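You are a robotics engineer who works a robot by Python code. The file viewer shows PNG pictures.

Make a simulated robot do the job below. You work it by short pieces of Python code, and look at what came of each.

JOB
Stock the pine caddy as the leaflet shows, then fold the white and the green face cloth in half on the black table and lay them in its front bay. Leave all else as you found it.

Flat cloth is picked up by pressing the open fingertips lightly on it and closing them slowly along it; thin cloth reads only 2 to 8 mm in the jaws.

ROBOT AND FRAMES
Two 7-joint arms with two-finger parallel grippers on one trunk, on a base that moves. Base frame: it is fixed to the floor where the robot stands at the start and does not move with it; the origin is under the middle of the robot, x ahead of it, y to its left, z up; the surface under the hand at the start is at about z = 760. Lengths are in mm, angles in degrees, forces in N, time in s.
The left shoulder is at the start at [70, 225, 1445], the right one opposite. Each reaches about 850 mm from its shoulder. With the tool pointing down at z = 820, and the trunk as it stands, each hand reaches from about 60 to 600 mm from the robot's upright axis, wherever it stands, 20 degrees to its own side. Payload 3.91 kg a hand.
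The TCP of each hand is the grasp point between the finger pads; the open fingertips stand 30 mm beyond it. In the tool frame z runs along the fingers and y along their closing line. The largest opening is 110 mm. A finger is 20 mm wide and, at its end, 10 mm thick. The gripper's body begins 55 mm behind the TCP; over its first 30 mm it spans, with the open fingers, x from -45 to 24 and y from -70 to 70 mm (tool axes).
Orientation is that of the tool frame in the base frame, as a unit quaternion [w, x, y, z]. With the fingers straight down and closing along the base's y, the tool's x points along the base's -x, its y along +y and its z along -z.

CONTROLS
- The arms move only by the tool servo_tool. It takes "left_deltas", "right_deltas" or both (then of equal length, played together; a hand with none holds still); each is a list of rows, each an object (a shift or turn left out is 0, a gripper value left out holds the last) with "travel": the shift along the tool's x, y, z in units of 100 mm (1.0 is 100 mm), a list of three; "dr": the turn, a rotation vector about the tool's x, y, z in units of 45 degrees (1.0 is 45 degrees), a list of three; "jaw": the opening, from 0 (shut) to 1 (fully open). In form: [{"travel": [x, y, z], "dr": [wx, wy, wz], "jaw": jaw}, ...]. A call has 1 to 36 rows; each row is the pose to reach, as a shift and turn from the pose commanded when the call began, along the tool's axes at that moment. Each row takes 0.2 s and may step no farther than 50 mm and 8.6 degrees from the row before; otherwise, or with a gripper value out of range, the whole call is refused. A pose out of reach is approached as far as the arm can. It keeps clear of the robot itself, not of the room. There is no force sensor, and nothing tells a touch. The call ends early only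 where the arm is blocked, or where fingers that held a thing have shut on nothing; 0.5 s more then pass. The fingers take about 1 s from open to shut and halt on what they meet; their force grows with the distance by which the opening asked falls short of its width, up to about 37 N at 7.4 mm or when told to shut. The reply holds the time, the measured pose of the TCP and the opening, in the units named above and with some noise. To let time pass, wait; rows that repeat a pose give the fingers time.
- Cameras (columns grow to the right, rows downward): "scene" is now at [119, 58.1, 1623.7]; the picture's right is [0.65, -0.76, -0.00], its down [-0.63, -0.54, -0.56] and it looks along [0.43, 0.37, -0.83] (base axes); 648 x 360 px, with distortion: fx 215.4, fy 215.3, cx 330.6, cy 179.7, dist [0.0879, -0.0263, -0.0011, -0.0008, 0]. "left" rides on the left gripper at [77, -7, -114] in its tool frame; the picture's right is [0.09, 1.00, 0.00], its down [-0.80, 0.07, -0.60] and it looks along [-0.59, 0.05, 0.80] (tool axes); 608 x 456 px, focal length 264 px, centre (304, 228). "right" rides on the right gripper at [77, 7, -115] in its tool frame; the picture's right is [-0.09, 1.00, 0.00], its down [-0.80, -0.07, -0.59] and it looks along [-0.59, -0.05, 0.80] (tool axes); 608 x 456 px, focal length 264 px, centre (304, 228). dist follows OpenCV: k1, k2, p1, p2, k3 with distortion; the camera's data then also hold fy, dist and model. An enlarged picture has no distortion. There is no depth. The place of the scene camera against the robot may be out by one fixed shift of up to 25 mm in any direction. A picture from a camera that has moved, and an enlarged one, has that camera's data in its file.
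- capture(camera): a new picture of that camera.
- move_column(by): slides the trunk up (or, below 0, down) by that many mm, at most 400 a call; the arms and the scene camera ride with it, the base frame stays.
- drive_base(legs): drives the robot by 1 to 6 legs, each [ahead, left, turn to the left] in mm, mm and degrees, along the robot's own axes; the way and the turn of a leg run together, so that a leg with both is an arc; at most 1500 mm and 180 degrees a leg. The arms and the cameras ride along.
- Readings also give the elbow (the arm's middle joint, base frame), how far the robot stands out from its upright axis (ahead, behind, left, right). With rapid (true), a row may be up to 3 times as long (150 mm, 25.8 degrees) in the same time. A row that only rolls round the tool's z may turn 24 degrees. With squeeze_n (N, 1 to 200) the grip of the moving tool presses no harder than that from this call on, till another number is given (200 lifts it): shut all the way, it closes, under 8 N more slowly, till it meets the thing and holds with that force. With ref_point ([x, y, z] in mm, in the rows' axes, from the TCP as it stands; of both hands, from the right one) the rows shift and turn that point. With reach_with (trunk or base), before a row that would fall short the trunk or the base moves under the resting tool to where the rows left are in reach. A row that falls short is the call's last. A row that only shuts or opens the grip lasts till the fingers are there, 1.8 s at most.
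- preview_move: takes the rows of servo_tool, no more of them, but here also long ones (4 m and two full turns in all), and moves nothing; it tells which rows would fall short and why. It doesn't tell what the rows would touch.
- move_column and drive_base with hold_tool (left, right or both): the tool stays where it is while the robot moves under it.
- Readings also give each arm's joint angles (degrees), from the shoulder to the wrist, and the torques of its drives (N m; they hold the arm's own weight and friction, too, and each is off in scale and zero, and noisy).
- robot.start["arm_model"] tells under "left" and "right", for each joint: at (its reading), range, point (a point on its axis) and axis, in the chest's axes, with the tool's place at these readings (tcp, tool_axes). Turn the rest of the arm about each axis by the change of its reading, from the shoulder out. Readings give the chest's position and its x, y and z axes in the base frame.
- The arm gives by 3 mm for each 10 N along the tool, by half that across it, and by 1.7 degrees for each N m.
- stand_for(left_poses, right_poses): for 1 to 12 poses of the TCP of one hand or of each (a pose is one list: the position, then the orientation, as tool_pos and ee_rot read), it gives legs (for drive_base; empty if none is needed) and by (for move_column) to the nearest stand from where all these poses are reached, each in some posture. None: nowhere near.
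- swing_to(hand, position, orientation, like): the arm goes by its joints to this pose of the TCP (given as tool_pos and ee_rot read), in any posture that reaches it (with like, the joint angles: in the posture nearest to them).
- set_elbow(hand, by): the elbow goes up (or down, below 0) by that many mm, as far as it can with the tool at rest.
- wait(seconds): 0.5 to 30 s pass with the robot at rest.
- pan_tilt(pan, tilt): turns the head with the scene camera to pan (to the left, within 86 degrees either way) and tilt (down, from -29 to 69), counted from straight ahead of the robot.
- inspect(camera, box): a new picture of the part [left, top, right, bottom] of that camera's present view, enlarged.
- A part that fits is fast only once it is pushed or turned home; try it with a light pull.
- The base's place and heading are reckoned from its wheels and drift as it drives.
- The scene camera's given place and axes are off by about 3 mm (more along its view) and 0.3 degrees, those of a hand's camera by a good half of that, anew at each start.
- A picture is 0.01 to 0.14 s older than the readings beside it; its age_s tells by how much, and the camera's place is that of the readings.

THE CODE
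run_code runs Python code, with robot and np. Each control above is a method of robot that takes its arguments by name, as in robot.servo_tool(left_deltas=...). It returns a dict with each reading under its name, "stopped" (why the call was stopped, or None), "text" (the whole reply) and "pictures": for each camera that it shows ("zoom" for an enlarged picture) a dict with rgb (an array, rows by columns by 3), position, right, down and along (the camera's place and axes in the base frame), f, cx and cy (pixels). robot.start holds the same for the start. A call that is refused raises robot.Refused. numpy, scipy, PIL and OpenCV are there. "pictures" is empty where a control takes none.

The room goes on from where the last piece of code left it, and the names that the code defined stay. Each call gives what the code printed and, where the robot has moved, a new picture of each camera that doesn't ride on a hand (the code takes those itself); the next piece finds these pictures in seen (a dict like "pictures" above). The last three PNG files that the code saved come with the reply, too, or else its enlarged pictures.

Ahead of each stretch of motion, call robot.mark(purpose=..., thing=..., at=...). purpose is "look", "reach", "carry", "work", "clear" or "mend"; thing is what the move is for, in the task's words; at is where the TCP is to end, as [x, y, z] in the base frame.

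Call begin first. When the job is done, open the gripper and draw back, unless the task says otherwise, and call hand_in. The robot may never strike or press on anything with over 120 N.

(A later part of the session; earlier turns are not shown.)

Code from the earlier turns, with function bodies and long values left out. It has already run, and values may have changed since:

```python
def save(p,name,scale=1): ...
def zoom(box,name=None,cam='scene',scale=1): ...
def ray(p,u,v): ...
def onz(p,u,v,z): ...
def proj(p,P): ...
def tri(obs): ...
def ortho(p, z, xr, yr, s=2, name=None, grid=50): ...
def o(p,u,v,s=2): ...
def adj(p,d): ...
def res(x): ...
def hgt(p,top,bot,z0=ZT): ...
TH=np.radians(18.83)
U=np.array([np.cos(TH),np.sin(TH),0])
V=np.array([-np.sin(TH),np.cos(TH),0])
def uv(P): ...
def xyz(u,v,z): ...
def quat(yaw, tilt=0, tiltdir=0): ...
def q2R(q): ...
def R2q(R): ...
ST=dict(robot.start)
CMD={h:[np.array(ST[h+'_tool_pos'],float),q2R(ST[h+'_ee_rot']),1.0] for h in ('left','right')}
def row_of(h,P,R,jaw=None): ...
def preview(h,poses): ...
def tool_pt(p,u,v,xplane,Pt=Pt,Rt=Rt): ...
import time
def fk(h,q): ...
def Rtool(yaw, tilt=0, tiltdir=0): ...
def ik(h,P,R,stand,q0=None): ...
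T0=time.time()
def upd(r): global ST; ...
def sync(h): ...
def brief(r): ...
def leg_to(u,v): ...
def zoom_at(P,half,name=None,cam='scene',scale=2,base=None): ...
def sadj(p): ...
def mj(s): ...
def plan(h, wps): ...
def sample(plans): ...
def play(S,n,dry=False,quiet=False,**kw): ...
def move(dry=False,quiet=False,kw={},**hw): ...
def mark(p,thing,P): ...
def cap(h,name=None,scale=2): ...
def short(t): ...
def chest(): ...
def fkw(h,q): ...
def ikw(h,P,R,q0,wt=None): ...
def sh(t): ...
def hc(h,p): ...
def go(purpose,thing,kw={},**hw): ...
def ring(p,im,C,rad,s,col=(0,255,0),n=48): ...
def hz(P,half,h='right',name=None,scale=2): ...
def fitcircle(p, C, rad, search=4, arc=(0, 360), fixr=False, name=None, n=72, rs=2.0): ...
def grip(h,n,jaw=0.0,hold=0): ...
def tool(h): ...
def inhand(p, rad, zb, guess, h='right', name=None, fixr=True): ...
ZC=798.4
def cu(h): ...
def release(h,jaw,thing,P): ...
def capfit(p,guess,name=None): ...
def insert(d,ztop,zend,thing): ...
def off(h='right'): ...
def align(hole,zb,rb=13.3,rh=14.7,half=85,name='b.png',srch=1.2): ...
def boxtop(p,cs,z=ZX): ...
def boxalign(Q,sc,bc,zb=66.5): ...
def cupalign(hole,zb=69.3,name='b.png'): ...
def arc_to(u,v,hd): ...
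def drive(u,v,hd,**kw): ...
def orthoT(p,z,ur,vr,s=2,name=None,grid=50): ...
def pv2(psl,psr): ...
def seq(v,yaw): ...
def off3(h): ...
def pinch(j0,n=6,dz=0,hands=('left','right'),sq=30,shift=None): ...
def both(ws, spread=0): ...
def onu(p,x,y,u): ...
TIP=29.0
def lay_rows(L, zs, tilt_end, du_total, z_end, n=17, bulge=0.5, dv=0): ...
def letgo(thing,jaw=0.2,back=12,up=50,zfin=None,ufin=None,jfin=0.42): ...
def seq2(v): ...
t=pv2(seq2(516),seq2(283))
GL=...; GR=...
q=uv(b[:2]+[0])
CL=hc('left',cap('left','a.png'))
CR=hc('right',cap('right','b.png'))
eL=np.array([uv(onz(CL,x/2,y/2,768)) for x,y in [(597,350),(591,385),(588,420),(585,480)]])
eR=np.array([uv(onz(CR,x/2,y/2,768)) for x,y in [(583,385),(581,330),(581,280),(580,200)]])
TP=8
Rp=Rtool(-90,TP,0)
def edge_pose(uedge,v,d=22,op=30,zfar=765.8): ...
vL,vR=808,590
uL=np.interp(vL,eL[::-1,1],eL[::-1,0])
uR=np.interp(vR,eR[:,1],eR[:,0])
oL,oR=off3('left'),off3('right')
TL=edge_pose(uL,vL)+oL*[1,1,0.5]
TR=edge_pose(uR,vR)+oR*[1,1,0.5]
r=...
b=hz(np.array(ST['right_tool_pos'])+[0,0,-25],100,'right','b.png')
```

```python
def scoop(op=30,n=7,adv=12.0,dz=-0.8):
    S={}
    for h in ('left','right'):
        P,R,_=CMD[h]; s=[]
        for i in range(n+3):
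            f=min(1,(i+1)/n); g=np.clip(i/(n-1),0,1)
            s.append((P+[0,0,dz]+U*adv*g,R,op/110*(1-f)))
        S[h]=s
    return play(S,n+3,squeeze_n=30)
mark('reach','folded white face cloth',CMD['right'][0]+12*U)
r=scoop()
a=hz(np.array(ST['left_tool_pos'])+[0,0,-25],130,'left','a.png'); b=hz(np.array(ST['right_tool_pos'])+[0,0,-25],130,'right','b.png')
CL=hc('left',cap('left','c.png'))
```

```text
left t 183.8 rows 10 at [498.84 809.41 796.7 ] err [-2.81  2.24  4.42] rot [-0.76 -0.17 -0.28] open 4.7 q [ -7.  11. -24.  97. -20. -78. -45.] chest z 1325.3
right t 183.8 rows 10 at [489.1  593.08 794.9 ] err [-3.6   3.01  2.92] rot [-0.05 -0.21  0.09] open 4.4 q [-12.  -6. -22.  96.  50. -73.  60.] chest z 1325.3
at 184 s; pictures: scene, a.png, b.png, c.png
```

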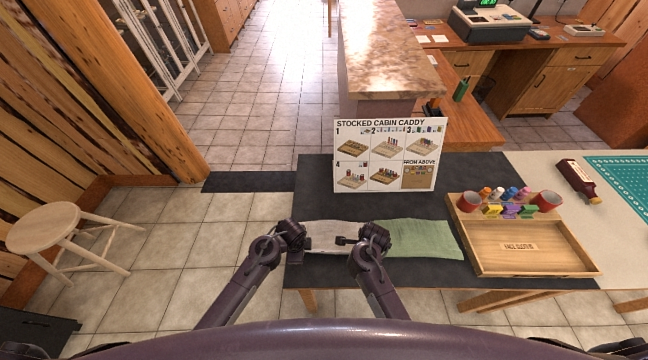

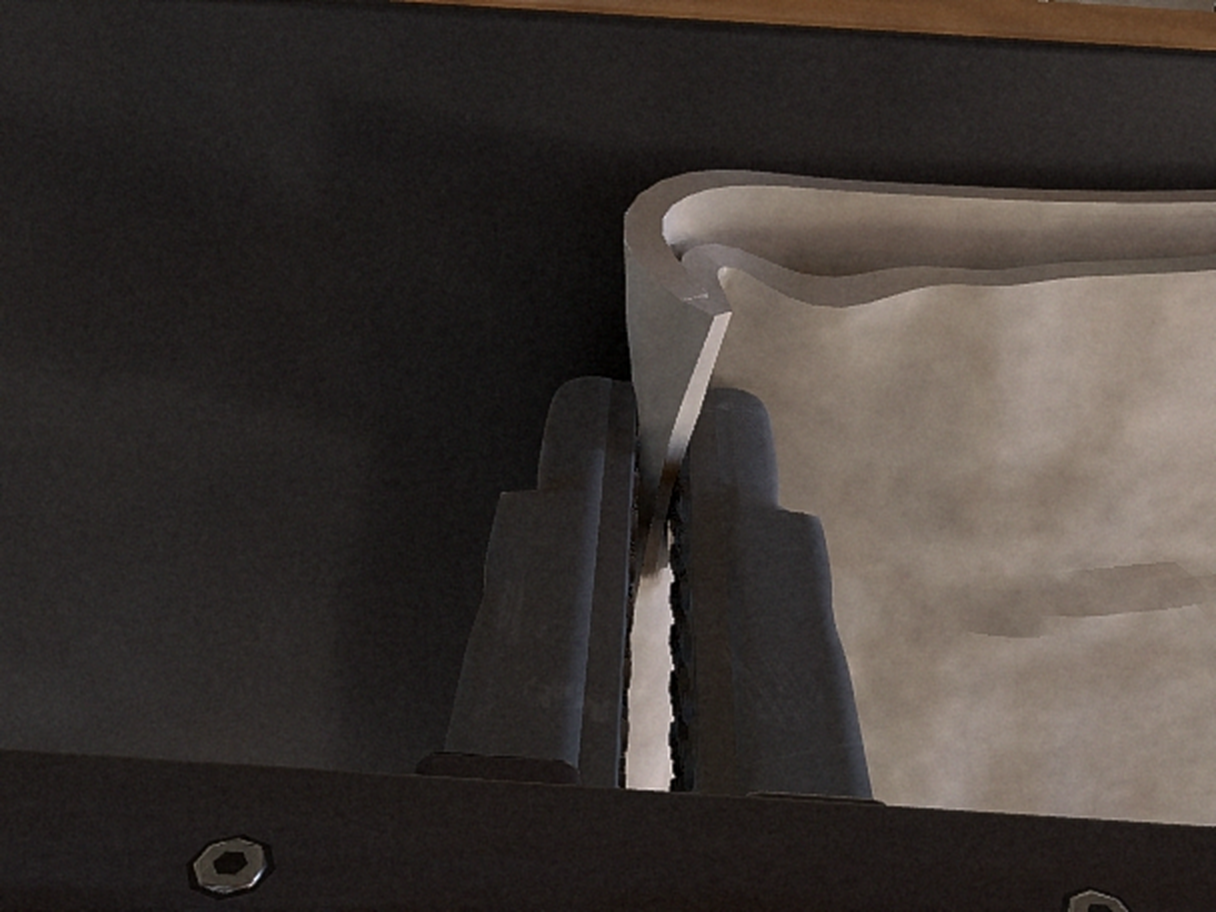

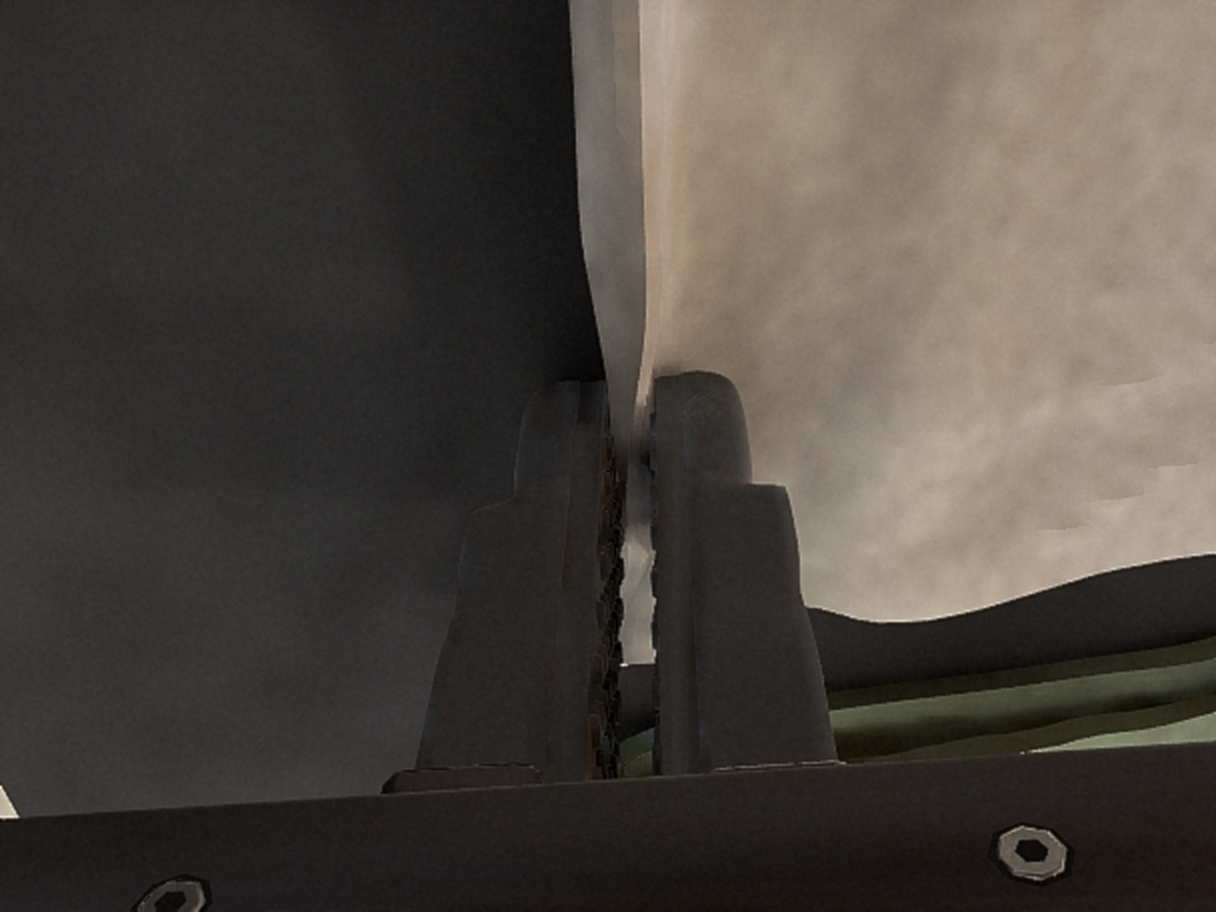

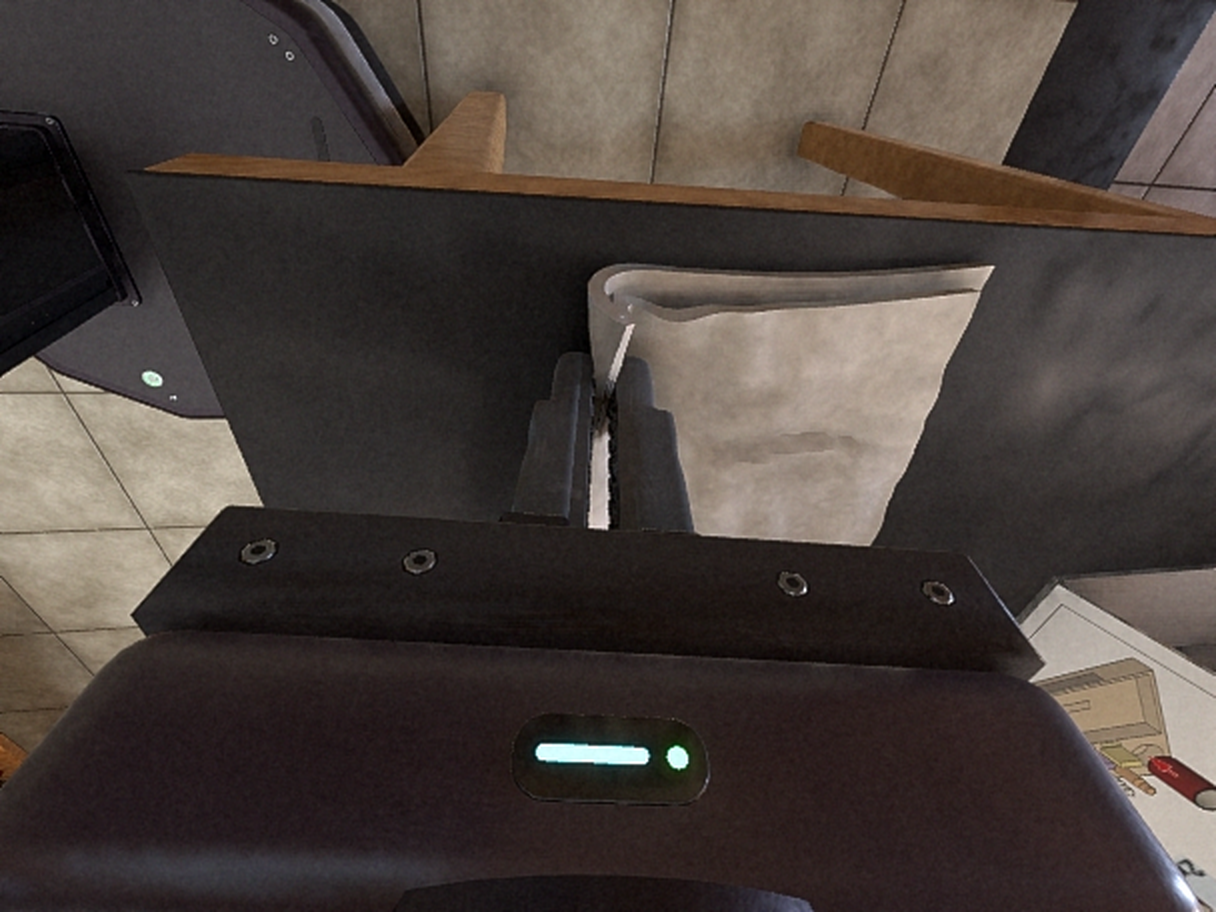

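```python
def lift_fold(thing,uL,uR,z=975):
    hw={}
    for h,uu in (('left',uL),('right',uR)):
        P=CMD[h][0]; q=uv(P)
        hw[h]=[dict(P=xyz(q[0],q[1],z),T=2.4),dict(P=xyz(uu,q[1],z),R=Rtool(-90),T=2.4,ov=2.15)]
    return go('carry',thing,**hw)
r=lift_fold('folded white face cloth',604,599)
if r:
    Zw=zoom_at(xyz(600,705,870),90,'c.png')
    a=hz(np.array(ST['left_tool_pos'])+[0,0,-70],130,'left','a.png'); b=hc('right',cap('right','b.png'))
```

```text
left t 187.4 rows 14 at [603.02 810.97 974.3 ] err [-0.98  3.8  -0.7 ] rot [-0.92 -0.09 -0.28] open 4.7 q [  14.   -7.  -12.   98.   -8. -113.  -70.] chest z 1325.3
right t 187.4 rows 14 at [597.18 592.46 975.3 ] err [-1.82  2.39  0.3 ] rot [ 0.36 -0.31  0.39] open 4.2 q [  17.    5.  -27.   99.   30. -115.   87.] chest z 1325.3
at 189 s; pictures: scene, c.png, a.png, b.png
```

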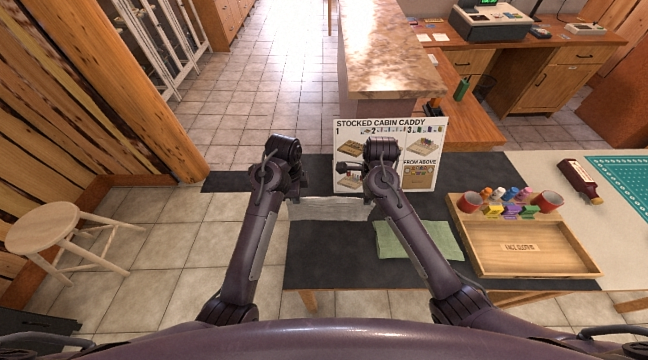

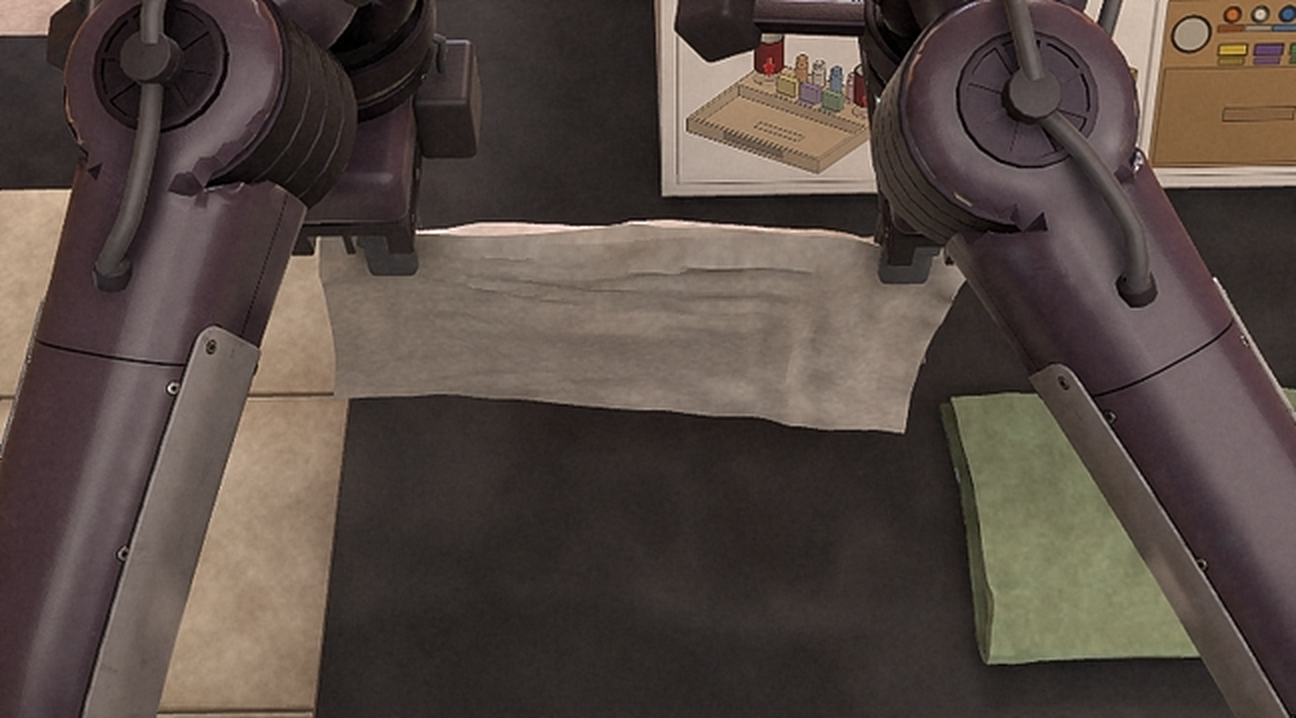

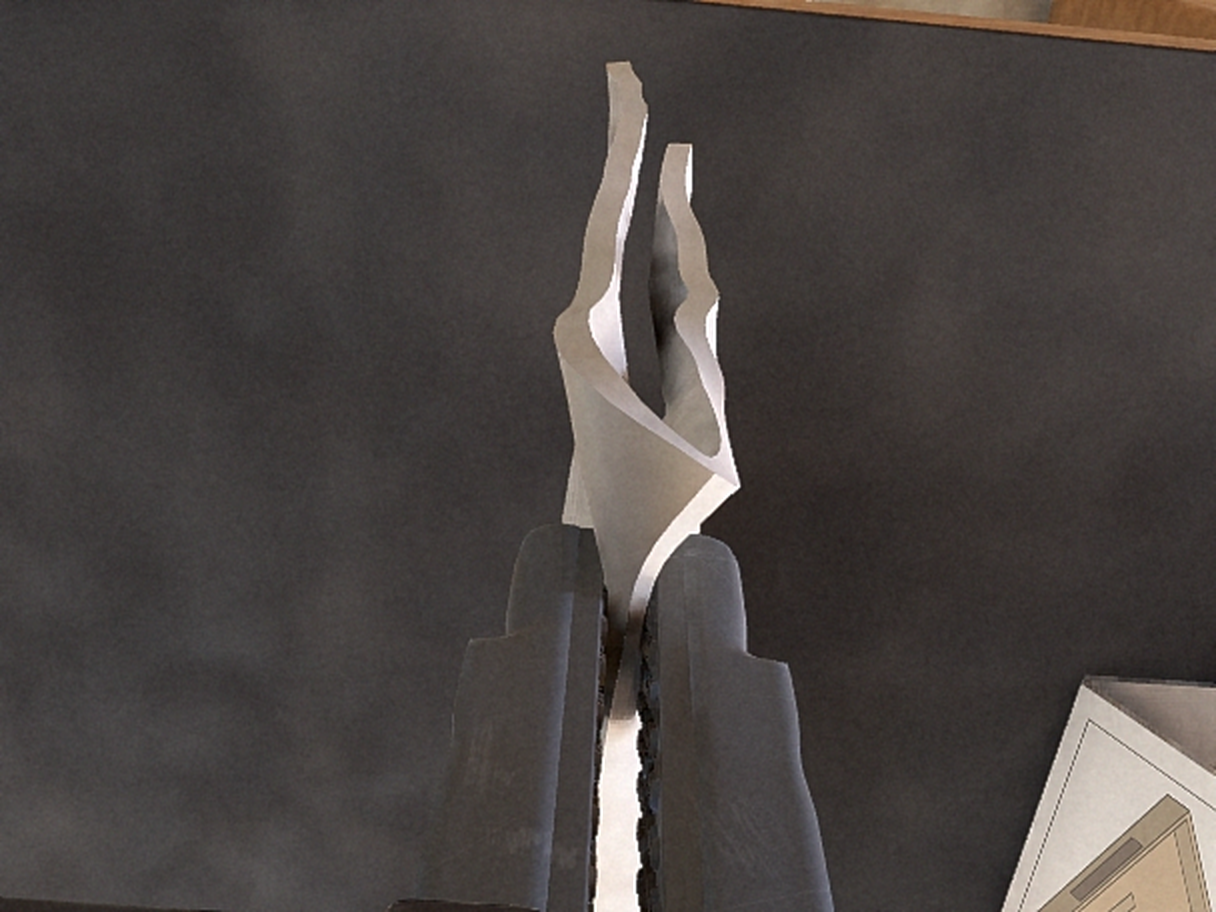

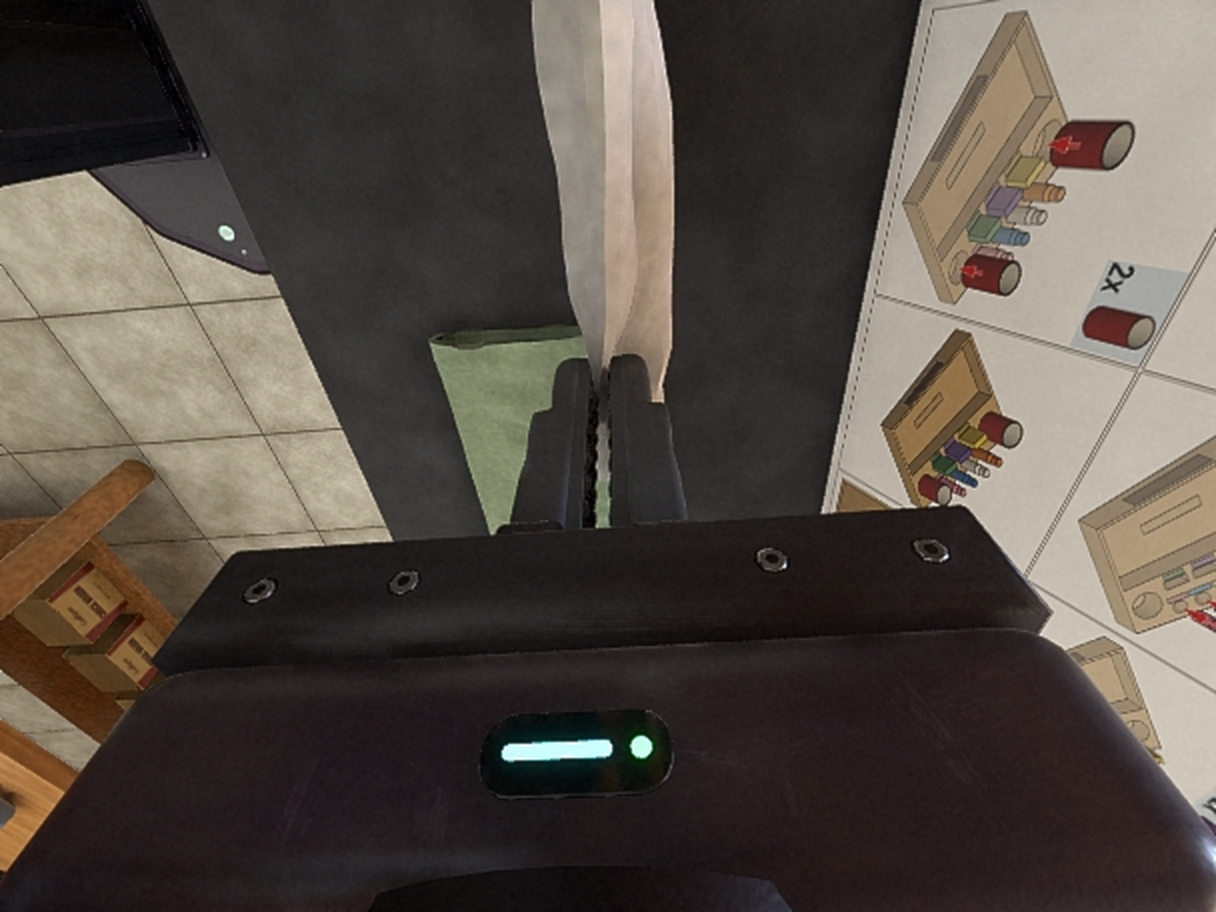

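```python
zw=sadj(Zw)
tl=np.array(ST['left_tool_pos'])+[0,0,-TIP]-5*U; tr=np.array(ST['right_tool_pos'])+[0,0,-TIP]-5*U
print(proj(zw,tl)*2,proj(zw,tr)*2)
e=(onz(zw,393/2,276/2,tl[2])-tl+onz(zw,905/2,283/2,tr[2])-tr)/2; print('scene offset',uv(e))
z2=dict(zw); z2['position']=zw['position']-e
for uu in (585,592,600): print(uu,[uv(onu(z2,x/2,y/2,uu)) for x,y in [(334,399),(905,433),(620,407)]])
print(tri([o(z2,334,399),o(a,620,62)]), uv(tri([o(z2,334,399),o(a,620,62)])[0]), uv(tri([o(z2,905,433),o(a,564,523)])[0]),tri([o(z2,905,433),o(a,564,523)])[1])
```

```text
[370.06 270.14] [881.13 276.33]
scene offset [-3.19 -9.94  0.  ]
585 [array([585.  , 848.11, 857.98]), array([585.  , 576.01, 816.71]), array([585.  , 714.84, 847.21])]
592 [array([592.  , 851.  , 844.25]), array([592.  , 573.26, 802.13]), array([592.  , 714.97, 833.26])]
600 [array([600.  , 854.31, 828.57]), array([600.  , 570.11, 785.46]), array([600.  , 715.12, 817.31])]
(array([ 292.81, 1002.3 ,  827.8 ]), [0.41446814552490546, 0.4144681455250575]) [600.64 854.14 827.8 ] [623.32 602.14 641.97] [68.60777830523996, 68.60777830523989]
at 189 s; pictures: none, as the robot has not moved
```

```python
def column(by):
    before={h:tool(h) for h in CMD}; r=robot.move_column(by=by); upd(r)
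    for h in CMD: CMD[h][0]=CMD[h][0]+tool(h)[0]-before[h][0]
    print('column',r['time_s'],r['stopped'],r['chest position'][2]); return r
mark('carry','folded white face cloth',CMD['right'][0]-647*V-15*U+[0,0,25])
column(25)
b=ST['robot x, y, heading']; q=uv(b[:2]+[0])
r=drive(q[0]-15,q[1]-645,0.1); brief(r)
Zw=zoom_at(xyz(560,60,820),90,'c.png')
CL=hc('left',cap('left','a.png')); CR=hc('right',cap('right','b.png'))
```

```text
column 189.8 None 1349.8
drive t 194.2 None [88.17 50.34  0.  ] -0.7299999999999969
t 194.2 stopped None base [67.2, 76.1, 18.1] chest [72.2, 79.3, 1349.8]
  left [582.94 145.12 998.9 ] open 4.7 q [13.8, -6.0, -13.3, 98.6, -4.5, -113.0, -71.7]
  right [ 574.    -72.87 1000.1 ] open 4.2 q [17.1, 5.0, -26.3, 99.6, 28.8, -115.1, 87.3]
at 194 s; pictures: scene, c.png, a.png, b.png
```

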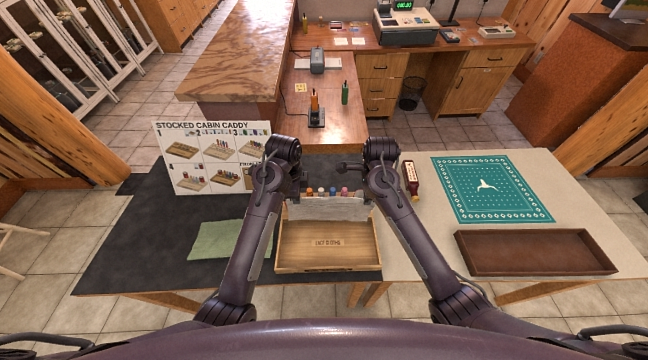

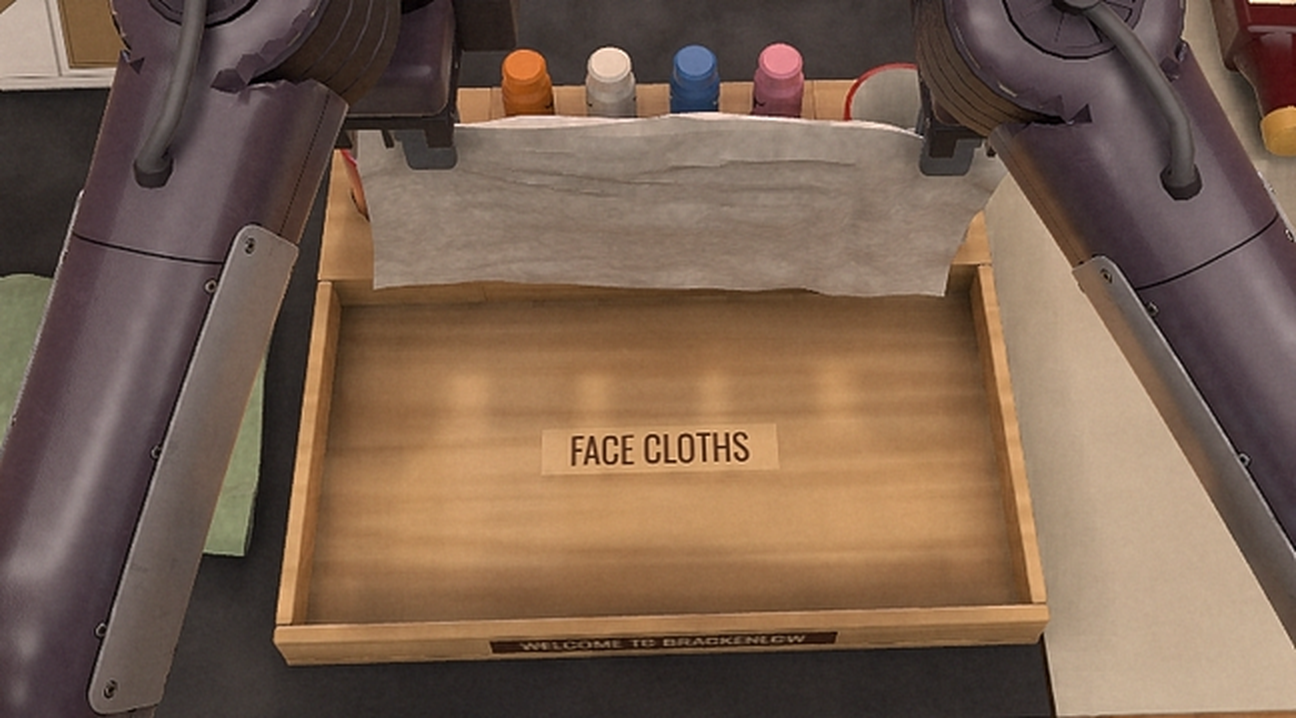

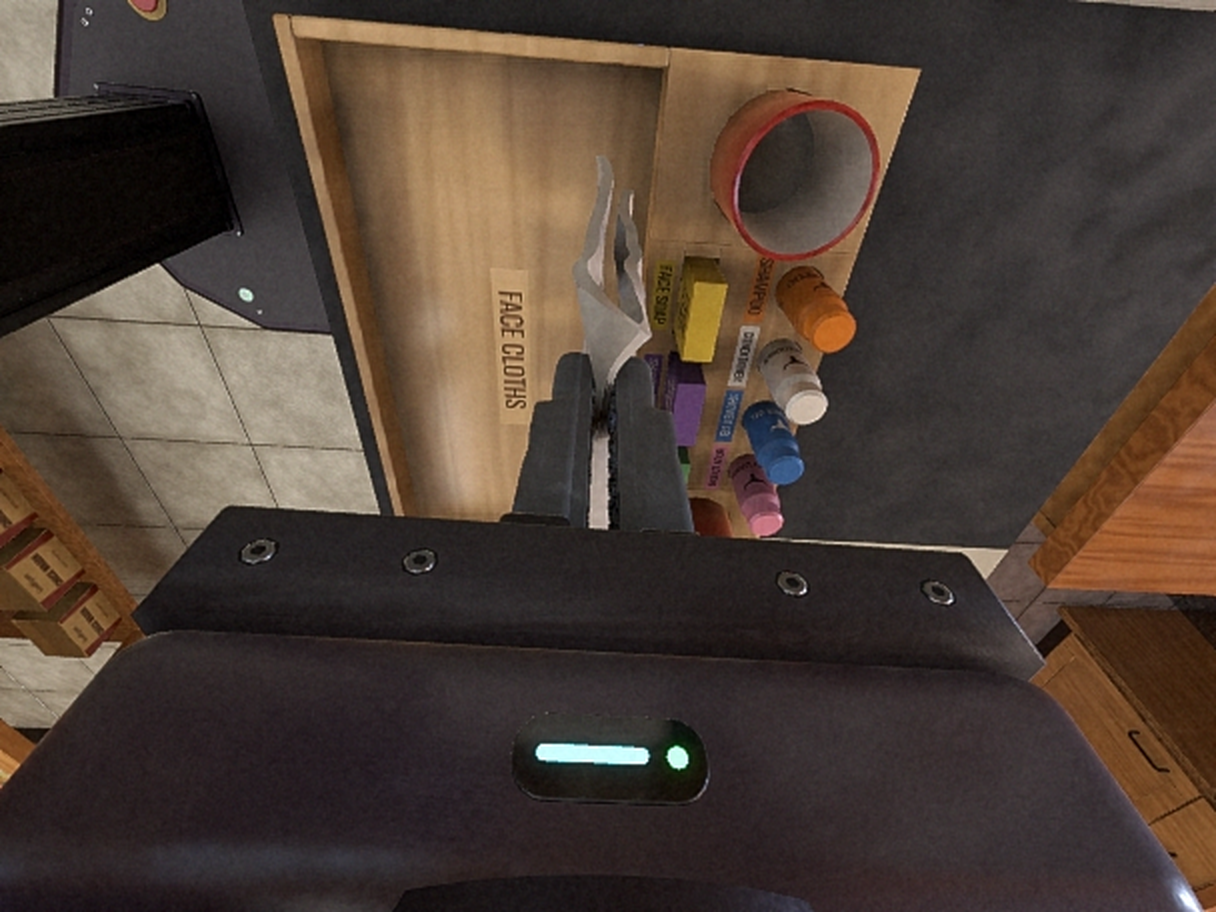

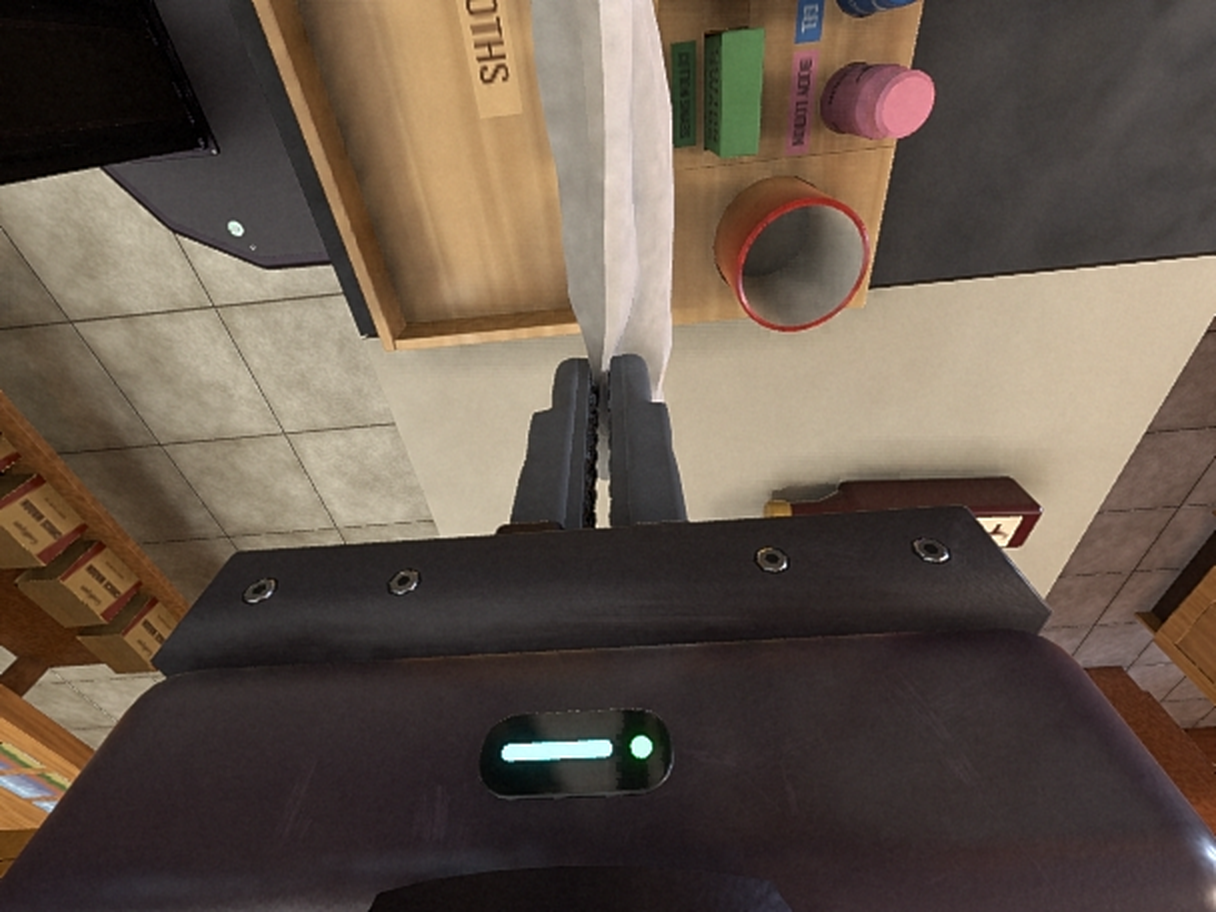

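```python
zb=797.6
print('L inner near',uv(onz(CL,296/2,38/2,zb)),'inner far',uv(onz(CL,665/2,67/2,zb)),'outer near',uv(onz(CL,274/2,14/2,zb)),'far outer',uv(onz(CL,921/2,69/2,ZC)),'block',uv(onz(CL,646/2,240/2,ZC)),'near wall',uv(onz(CL,402/2,510/2,zb)))
print('R inner near',uv(onz(CR,393/2,339/2,zb)),'outer near',uv(onz(CR,386/2,350/2,zb)),'side',uv(onz(CR,575/2,323/2,zb)),'far outer',uv(onz(CR,864/2,307/2,ZC)),'near wall',uv(onz(CR,270/2,0,zb)))
zw=sadj(Zw)
tl=np.array(ST['left_tool_pos'])+[0,0,-TIP]-5*U; tr=np.array(ST['right_tool_pos'])+[0,0,-TIP]-5*U
print([uv(onz(zw,x/2,y/2,zb)) for x,y in [(293,624),(332,281),(977,265),(1032,603)]])
print('cloth corner L',uv(onz(CL,602/2,156/2,852)))
print((time.time()-T0)/60)
```

```text
L inner near [438.29 218.55 797.6 ] inner far [609.95 219.29 797.6 ] outer near [430.85 226.58 797.6 ] far outer [731.41 226.7  798.4 ] block [609.59 140.52 798.4 ] near wall [436.71 -79.97 797.6 ]
R inner near [ 435.22 -121.19  797.6 ] outer near [ 428.22 -128.06  797.6 ] side [ 551.47 -122.22  797.6 ] far outer [ 729.19 -129.48  798.4 ] near wall [435.04  42.77 797.6 ]
[array([439.5 , 210.82, 797.6 ]), array([613.43, 211.82, 797.6 ]), array([ 613.6 , -128.25,  797.6 ]), array([ 439.69, -128.82,  797.6 ])]
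cloth corner L [582.25 187.62 852.  ]
33.38026883602142
at 194 s; pictures: none, as the robot has not moved
```

```python
for z in (840,880,920): print(z,[uv(onz(CR,x/2,y/2,z))[:2] for x,y in [(655,0),(672,110),(672,250),(668,380),(533,10),(565,280)]])
def lay_bay(uc,uend,zs,L=128,tilt_end=24,ztip=15,dv=0,n=22,bulge=0.45):
    S={}
    for h in ('left','right'):
        P,R,j=CMD[h]; o_=off3(h); tip0=uv(P+R[:,2]*TIP); ou=o_@U
        th=np.linspace(0,np.pi/2,200); f=th/(np.pi/2)
        x=(1-bulge)*f+bulge*np.sin(th); y=(1-bulge)*(1-f)+bulge*np.cos(th)
        c,e=uc[h]+ou,uend[h]+ou; zt=zs+L; ze=zs+ztip+o_[2]
        X=np.r_[tip0[0],c+2,c+3,c+(e-c)*x]; Z=np.r_[tip0[2],zt+35,zt+8,ze+(zt-3-ze)*y]
        s=np.r_[0,np.cumsum(np.hypot(np.diff(X),np.diff(Z)))]; s/=s[-1]; rows=[]
        for i in range(n):
            a=(i+1)/n; a=0.4*a+0.6*a*a*(3-2*a)
            Rn=Rtool(-90,tilt_end*mj((a-s[3])/(1-s[3])),0)
            tip=xyz(np.interp(a,s,X),tip0[1]+dv*mj(a/s[2]),np.interp(a,s,Z))
            rows.append((tip-Rn[:,2]*TIP,Rn,j))
        S[h]=rows
    return S,n
S,n=lay_bay({'left':588,'right':584},{'left':465,'right':461},770,dv=8)
print([ (round(uv(a[0]+a[1][:,2]*TIP)[0]),round((a[0]+a[1][:,2]*TIP)[2])) for a in S['right']]); print(uv(off3('left')),uv(off3('right')))
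print(play(S,n,dry=True)[:300])
```

```text
840 [array([604.6 ,  22.76]), array([610.29, -14.06]), array([608.77, -72.54]), array([ 604.57, -145.04]), array([556.5 ,  24.44]), array([553.62, -81.97])]
880 [array([601.32,  19.79]), array([606.18, -11.62]), array([604.88, -61.5 ]), array([ 601.29, -123.34]), array([560.29,  21.22]), array([557.84, -69.54])]
920 [array([598.04,  16.83]), array([602.06,  -9.17]), array([600.98, -50.46]), array([ 598.02, -101.64]), array([564.08,  18.01]), array([562.05, -57.11])]
[(577, 966), (580, 959), (582, 951), (585, 941), (588, 931), (588, 919), (589, 906), (584, 894), (571, 888), (558, 882), (545, 875), (533, 866), (522, 858), (511, 849), (501, 839), (493, 830), (485, 820), (478, 811), (473, 803), (469, 796), (465, 790), (463, 785)]
[ 0.91 -3.81  0.71] [ 1.77 -2.42 -0.29]
every row is in reach
at 194 s; pictures: scene
```

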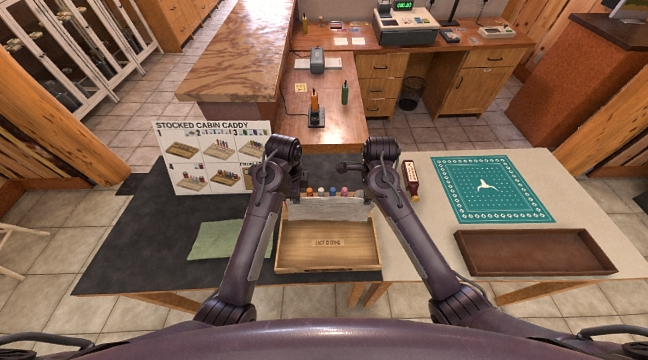

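```python
def lay_bay(up,uc,uend,zs,L,tilt_end=24,ztip=15,dv=0,n0=7,n1=16,bulge=0.45):
    S={}
    for h in ('left','right'):
        P,R,j=CMD[h]; o_=off3(h); tip0=uv(P+R[:,2]*TIP); ou=o_@U
        c,e,p_=uc[h]+ou,uend[h]+ou,up[h]+ou; zt=zs+L[h]; ze=zs+ztip+o_[2]; rows=[]
        zpass=798+L[h]-6
        for i in range(n0):
            a=(i+1)/n0; z=tip0[2]+(zt+3-tip0[2])*(0.55*a+0.45*a*a*(3-2*a))
            uu=np.interp(-z,[-tip0[2],-max(zpass,zt+14),-(zt+3)],[tip0[0],p_,c]); Rn=Rtool(-90)
            rows.append((xyz(uu,tip0[1]+dv*mj(a),z)-Rn[:,2]*TIP,Rn,j))
        th=np.linspace(0,np.pi/2,200); f=th/(np.pi/2)
        x=(1-bulge)*f+bulge*np.sin(th); y=(1-bulge)*(1-f)+bulge*np.cos(th)
        X=c+(e-c)*x; Z=ze+(zt+3-ze)*y; s=np.r_[0,np.cumsum(np.hypot(np.diff(X),np.diff(Z)))]; s/=s[-1]
        for i in range(n1):
            a=(i+1)/n1; a=0.45*a+0.55*a*a*(3-2*a); Rn=Rtool(-90,tilt_end*mj((a-0.1)/0.9),0)
            rows.append((xyz(np.interp(a,s,X),tip0[1]+dv,np.interp(a,s,Z))-Rn[:,2]*TIP,Rn,j))
        S[h]=rows
    return S,n0+n1
S,n=lay_bay({'left':586,'right':576},{'left':592,'right':591},{'left':466,'right':462},770,{'left':121,'right':131},dv=8)
print([ (round(uv(a[0]+a[1][:,2]*TIP)[0]),round((a[0]+a[1][:,2]*TIP)[2])) for a in S['right']])
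t=play(S,n,dry=True); print(t[:300])
if 'short' not in t:
    mark('carry','folded white face cloth',S['right'][-1][0])
    r=play(S,n)
    Zw=zoom_at(xyz(540,50,780),80,'c.png')
    CL=hc('left',cap('left','a.png')); CR=hc('right',cap('right','b.png'))
```

```text
[(576, 964), (576, 954), (577, 943), (577, 932), (580, 920), (587, 911), (593, 904), (587, 902), (580, 898), (571, 894), (561, 888), (550, 882), (539, 874), (528, 866), (517, 856), (507, 846), (497, 836), (489, 826), (482, 816), (475, 806), (470, 797), (466, 790), (464, 785)]
every row is in reach
left t 199.1 rows 23 at [454.44 152.17 811.5 ] err [-0.68  2.91 -0.7 ] rot [-1.01  0.1  -0.33] open 4.7 q [-11.  26. -45. 104.  16. -61. -53.] chest z 1349.6
right t 199.1 rows 23 at [451.33 -63.89 810.8 ] err [-0.65  3.44 -0.4 ] rot [ 0.42 -0.33  0.5 ] open 4.2 q [-24.   4. -26. 104.  27. -54.  87.] chest z 1349.6
at 199 s; pictures: scene, c.png, a.png, b.png
```

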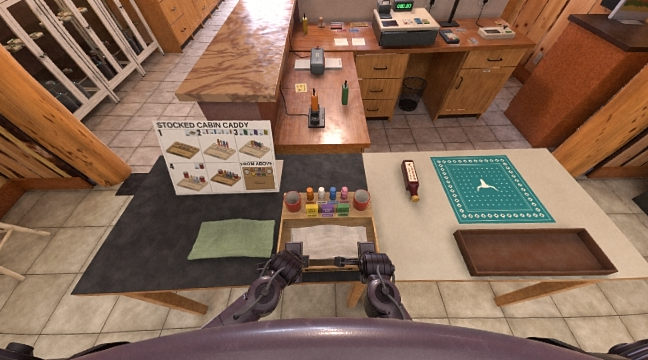

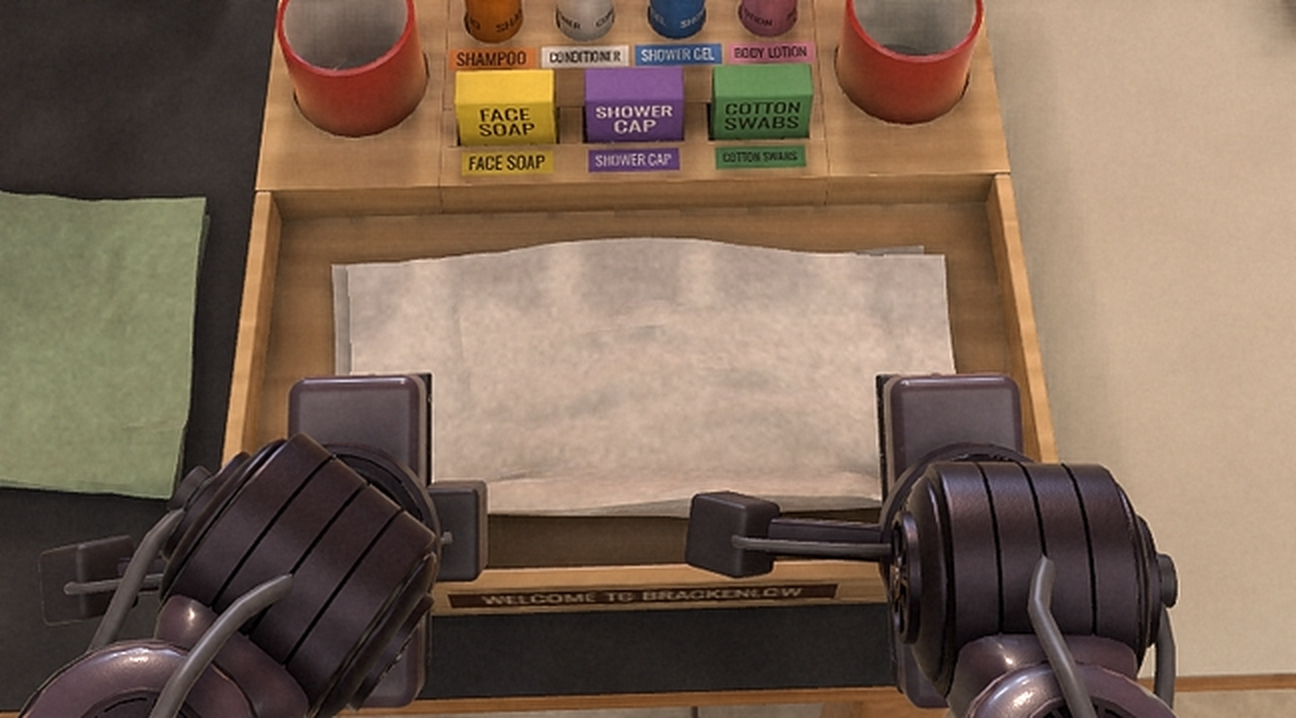

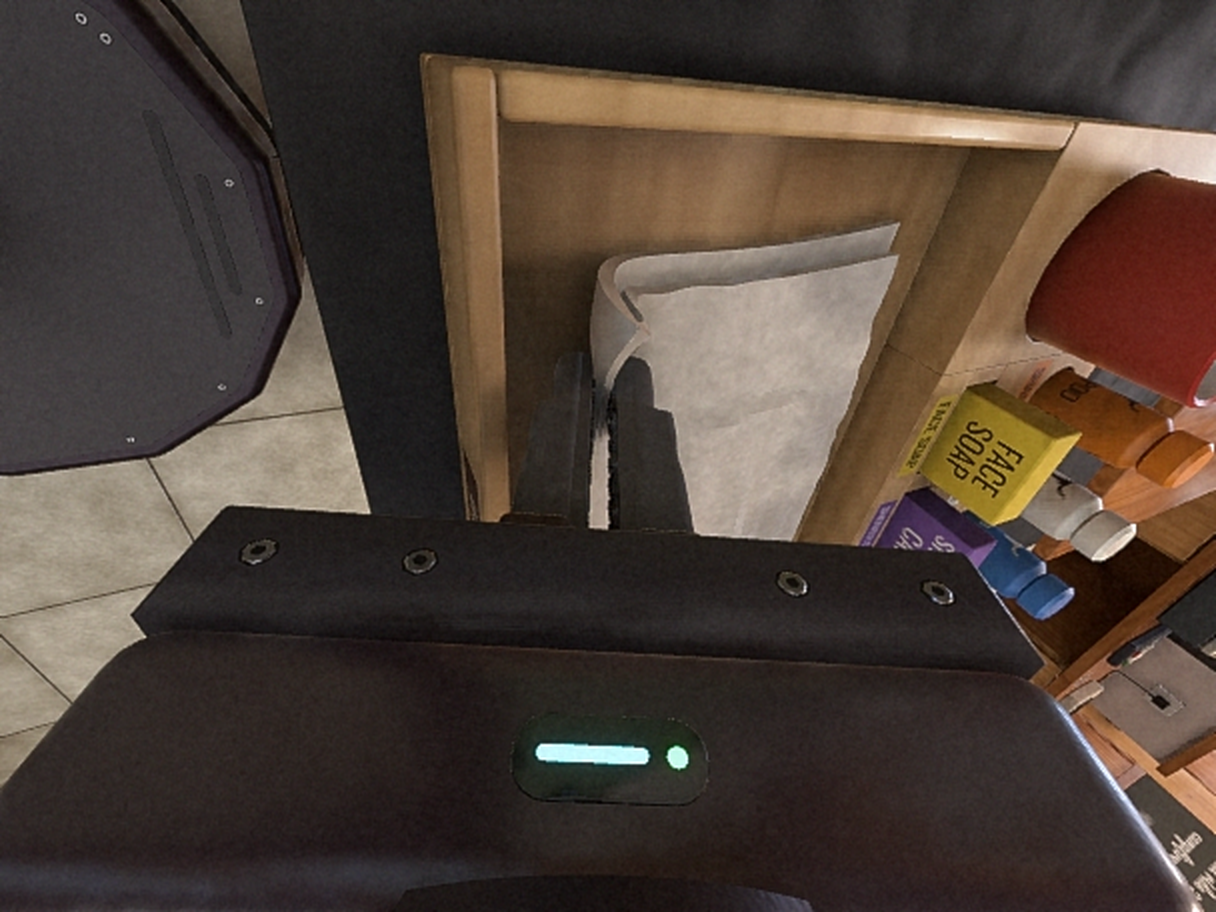

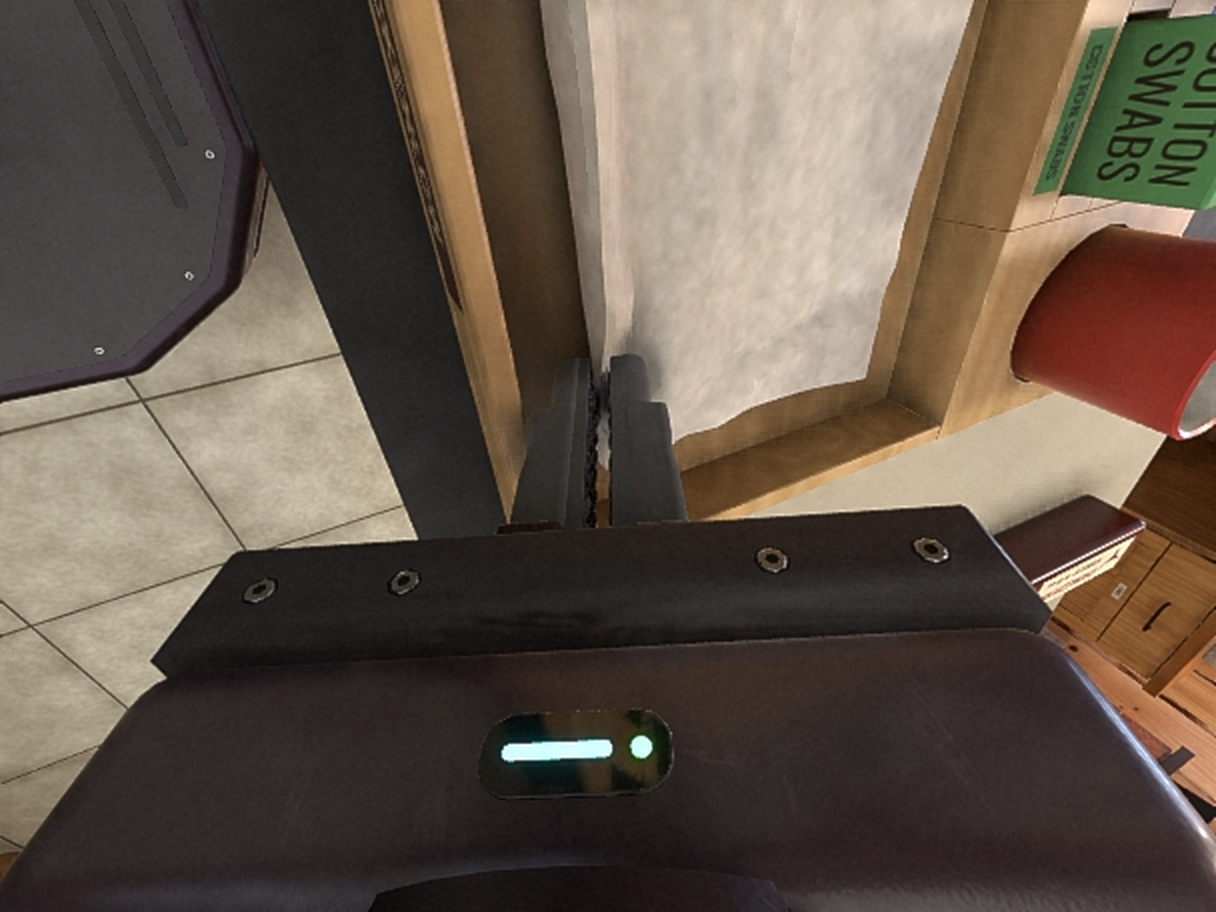

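```python
def letgo_bay(thing,ufin,zfin,jfin,dvL=0,dvR=0,keep=True):
    hw={}
    for h,dv in (('left',dvL),('right',dvR)):
        P,R,_=CMD[h]; P0=P+3*U+[0,0,1]; P1=P0-U*19+[0,0,48]+dv*V; q=uv(P1)
        hw[h]=[dict(jaw=0.16,T=0.4),dict(P=P0,T=0.5,ov=0.1),dict(P=P1,T=1.1,ov=0),dict(P=xyz(ufin,q[1],zfin),R=Rtool(-90),jaw=jfin,T=1.3,ov=0.25)]
    return go('clear',thing,**hw)
r=letgo_bay('folded white face cloth',484,858,0.3,dvL=12)
if r:
    Zw=zoom_at(xyz(540,50,780),80,'c.png')
    CL=hc('left',cap('left','a.png')); CR=hc('right',cap('right','b.png'))
```

```text
left t 203.2 rows 15 at [482.75 163.33 857.  ] err [-1.25  2.07 -1.  ] rot [-0.83 -0.03 -0.03] open 32.5 q [ -8.   1. -16. 101.  -7. -92. -66.] chest z 1349.9
right t 203.2 rows 15 at [482.8  -63.95 858.2 ] err [-1.2   3.38  0.2 ] rot [ 0.36 -0.31  0.45] open 33.3 q [ -4.   4. -28.  98.  37. -93.  80.] chest z 1349.9
at 203 s; pictures: scene, c.png, a.png, b.png
```

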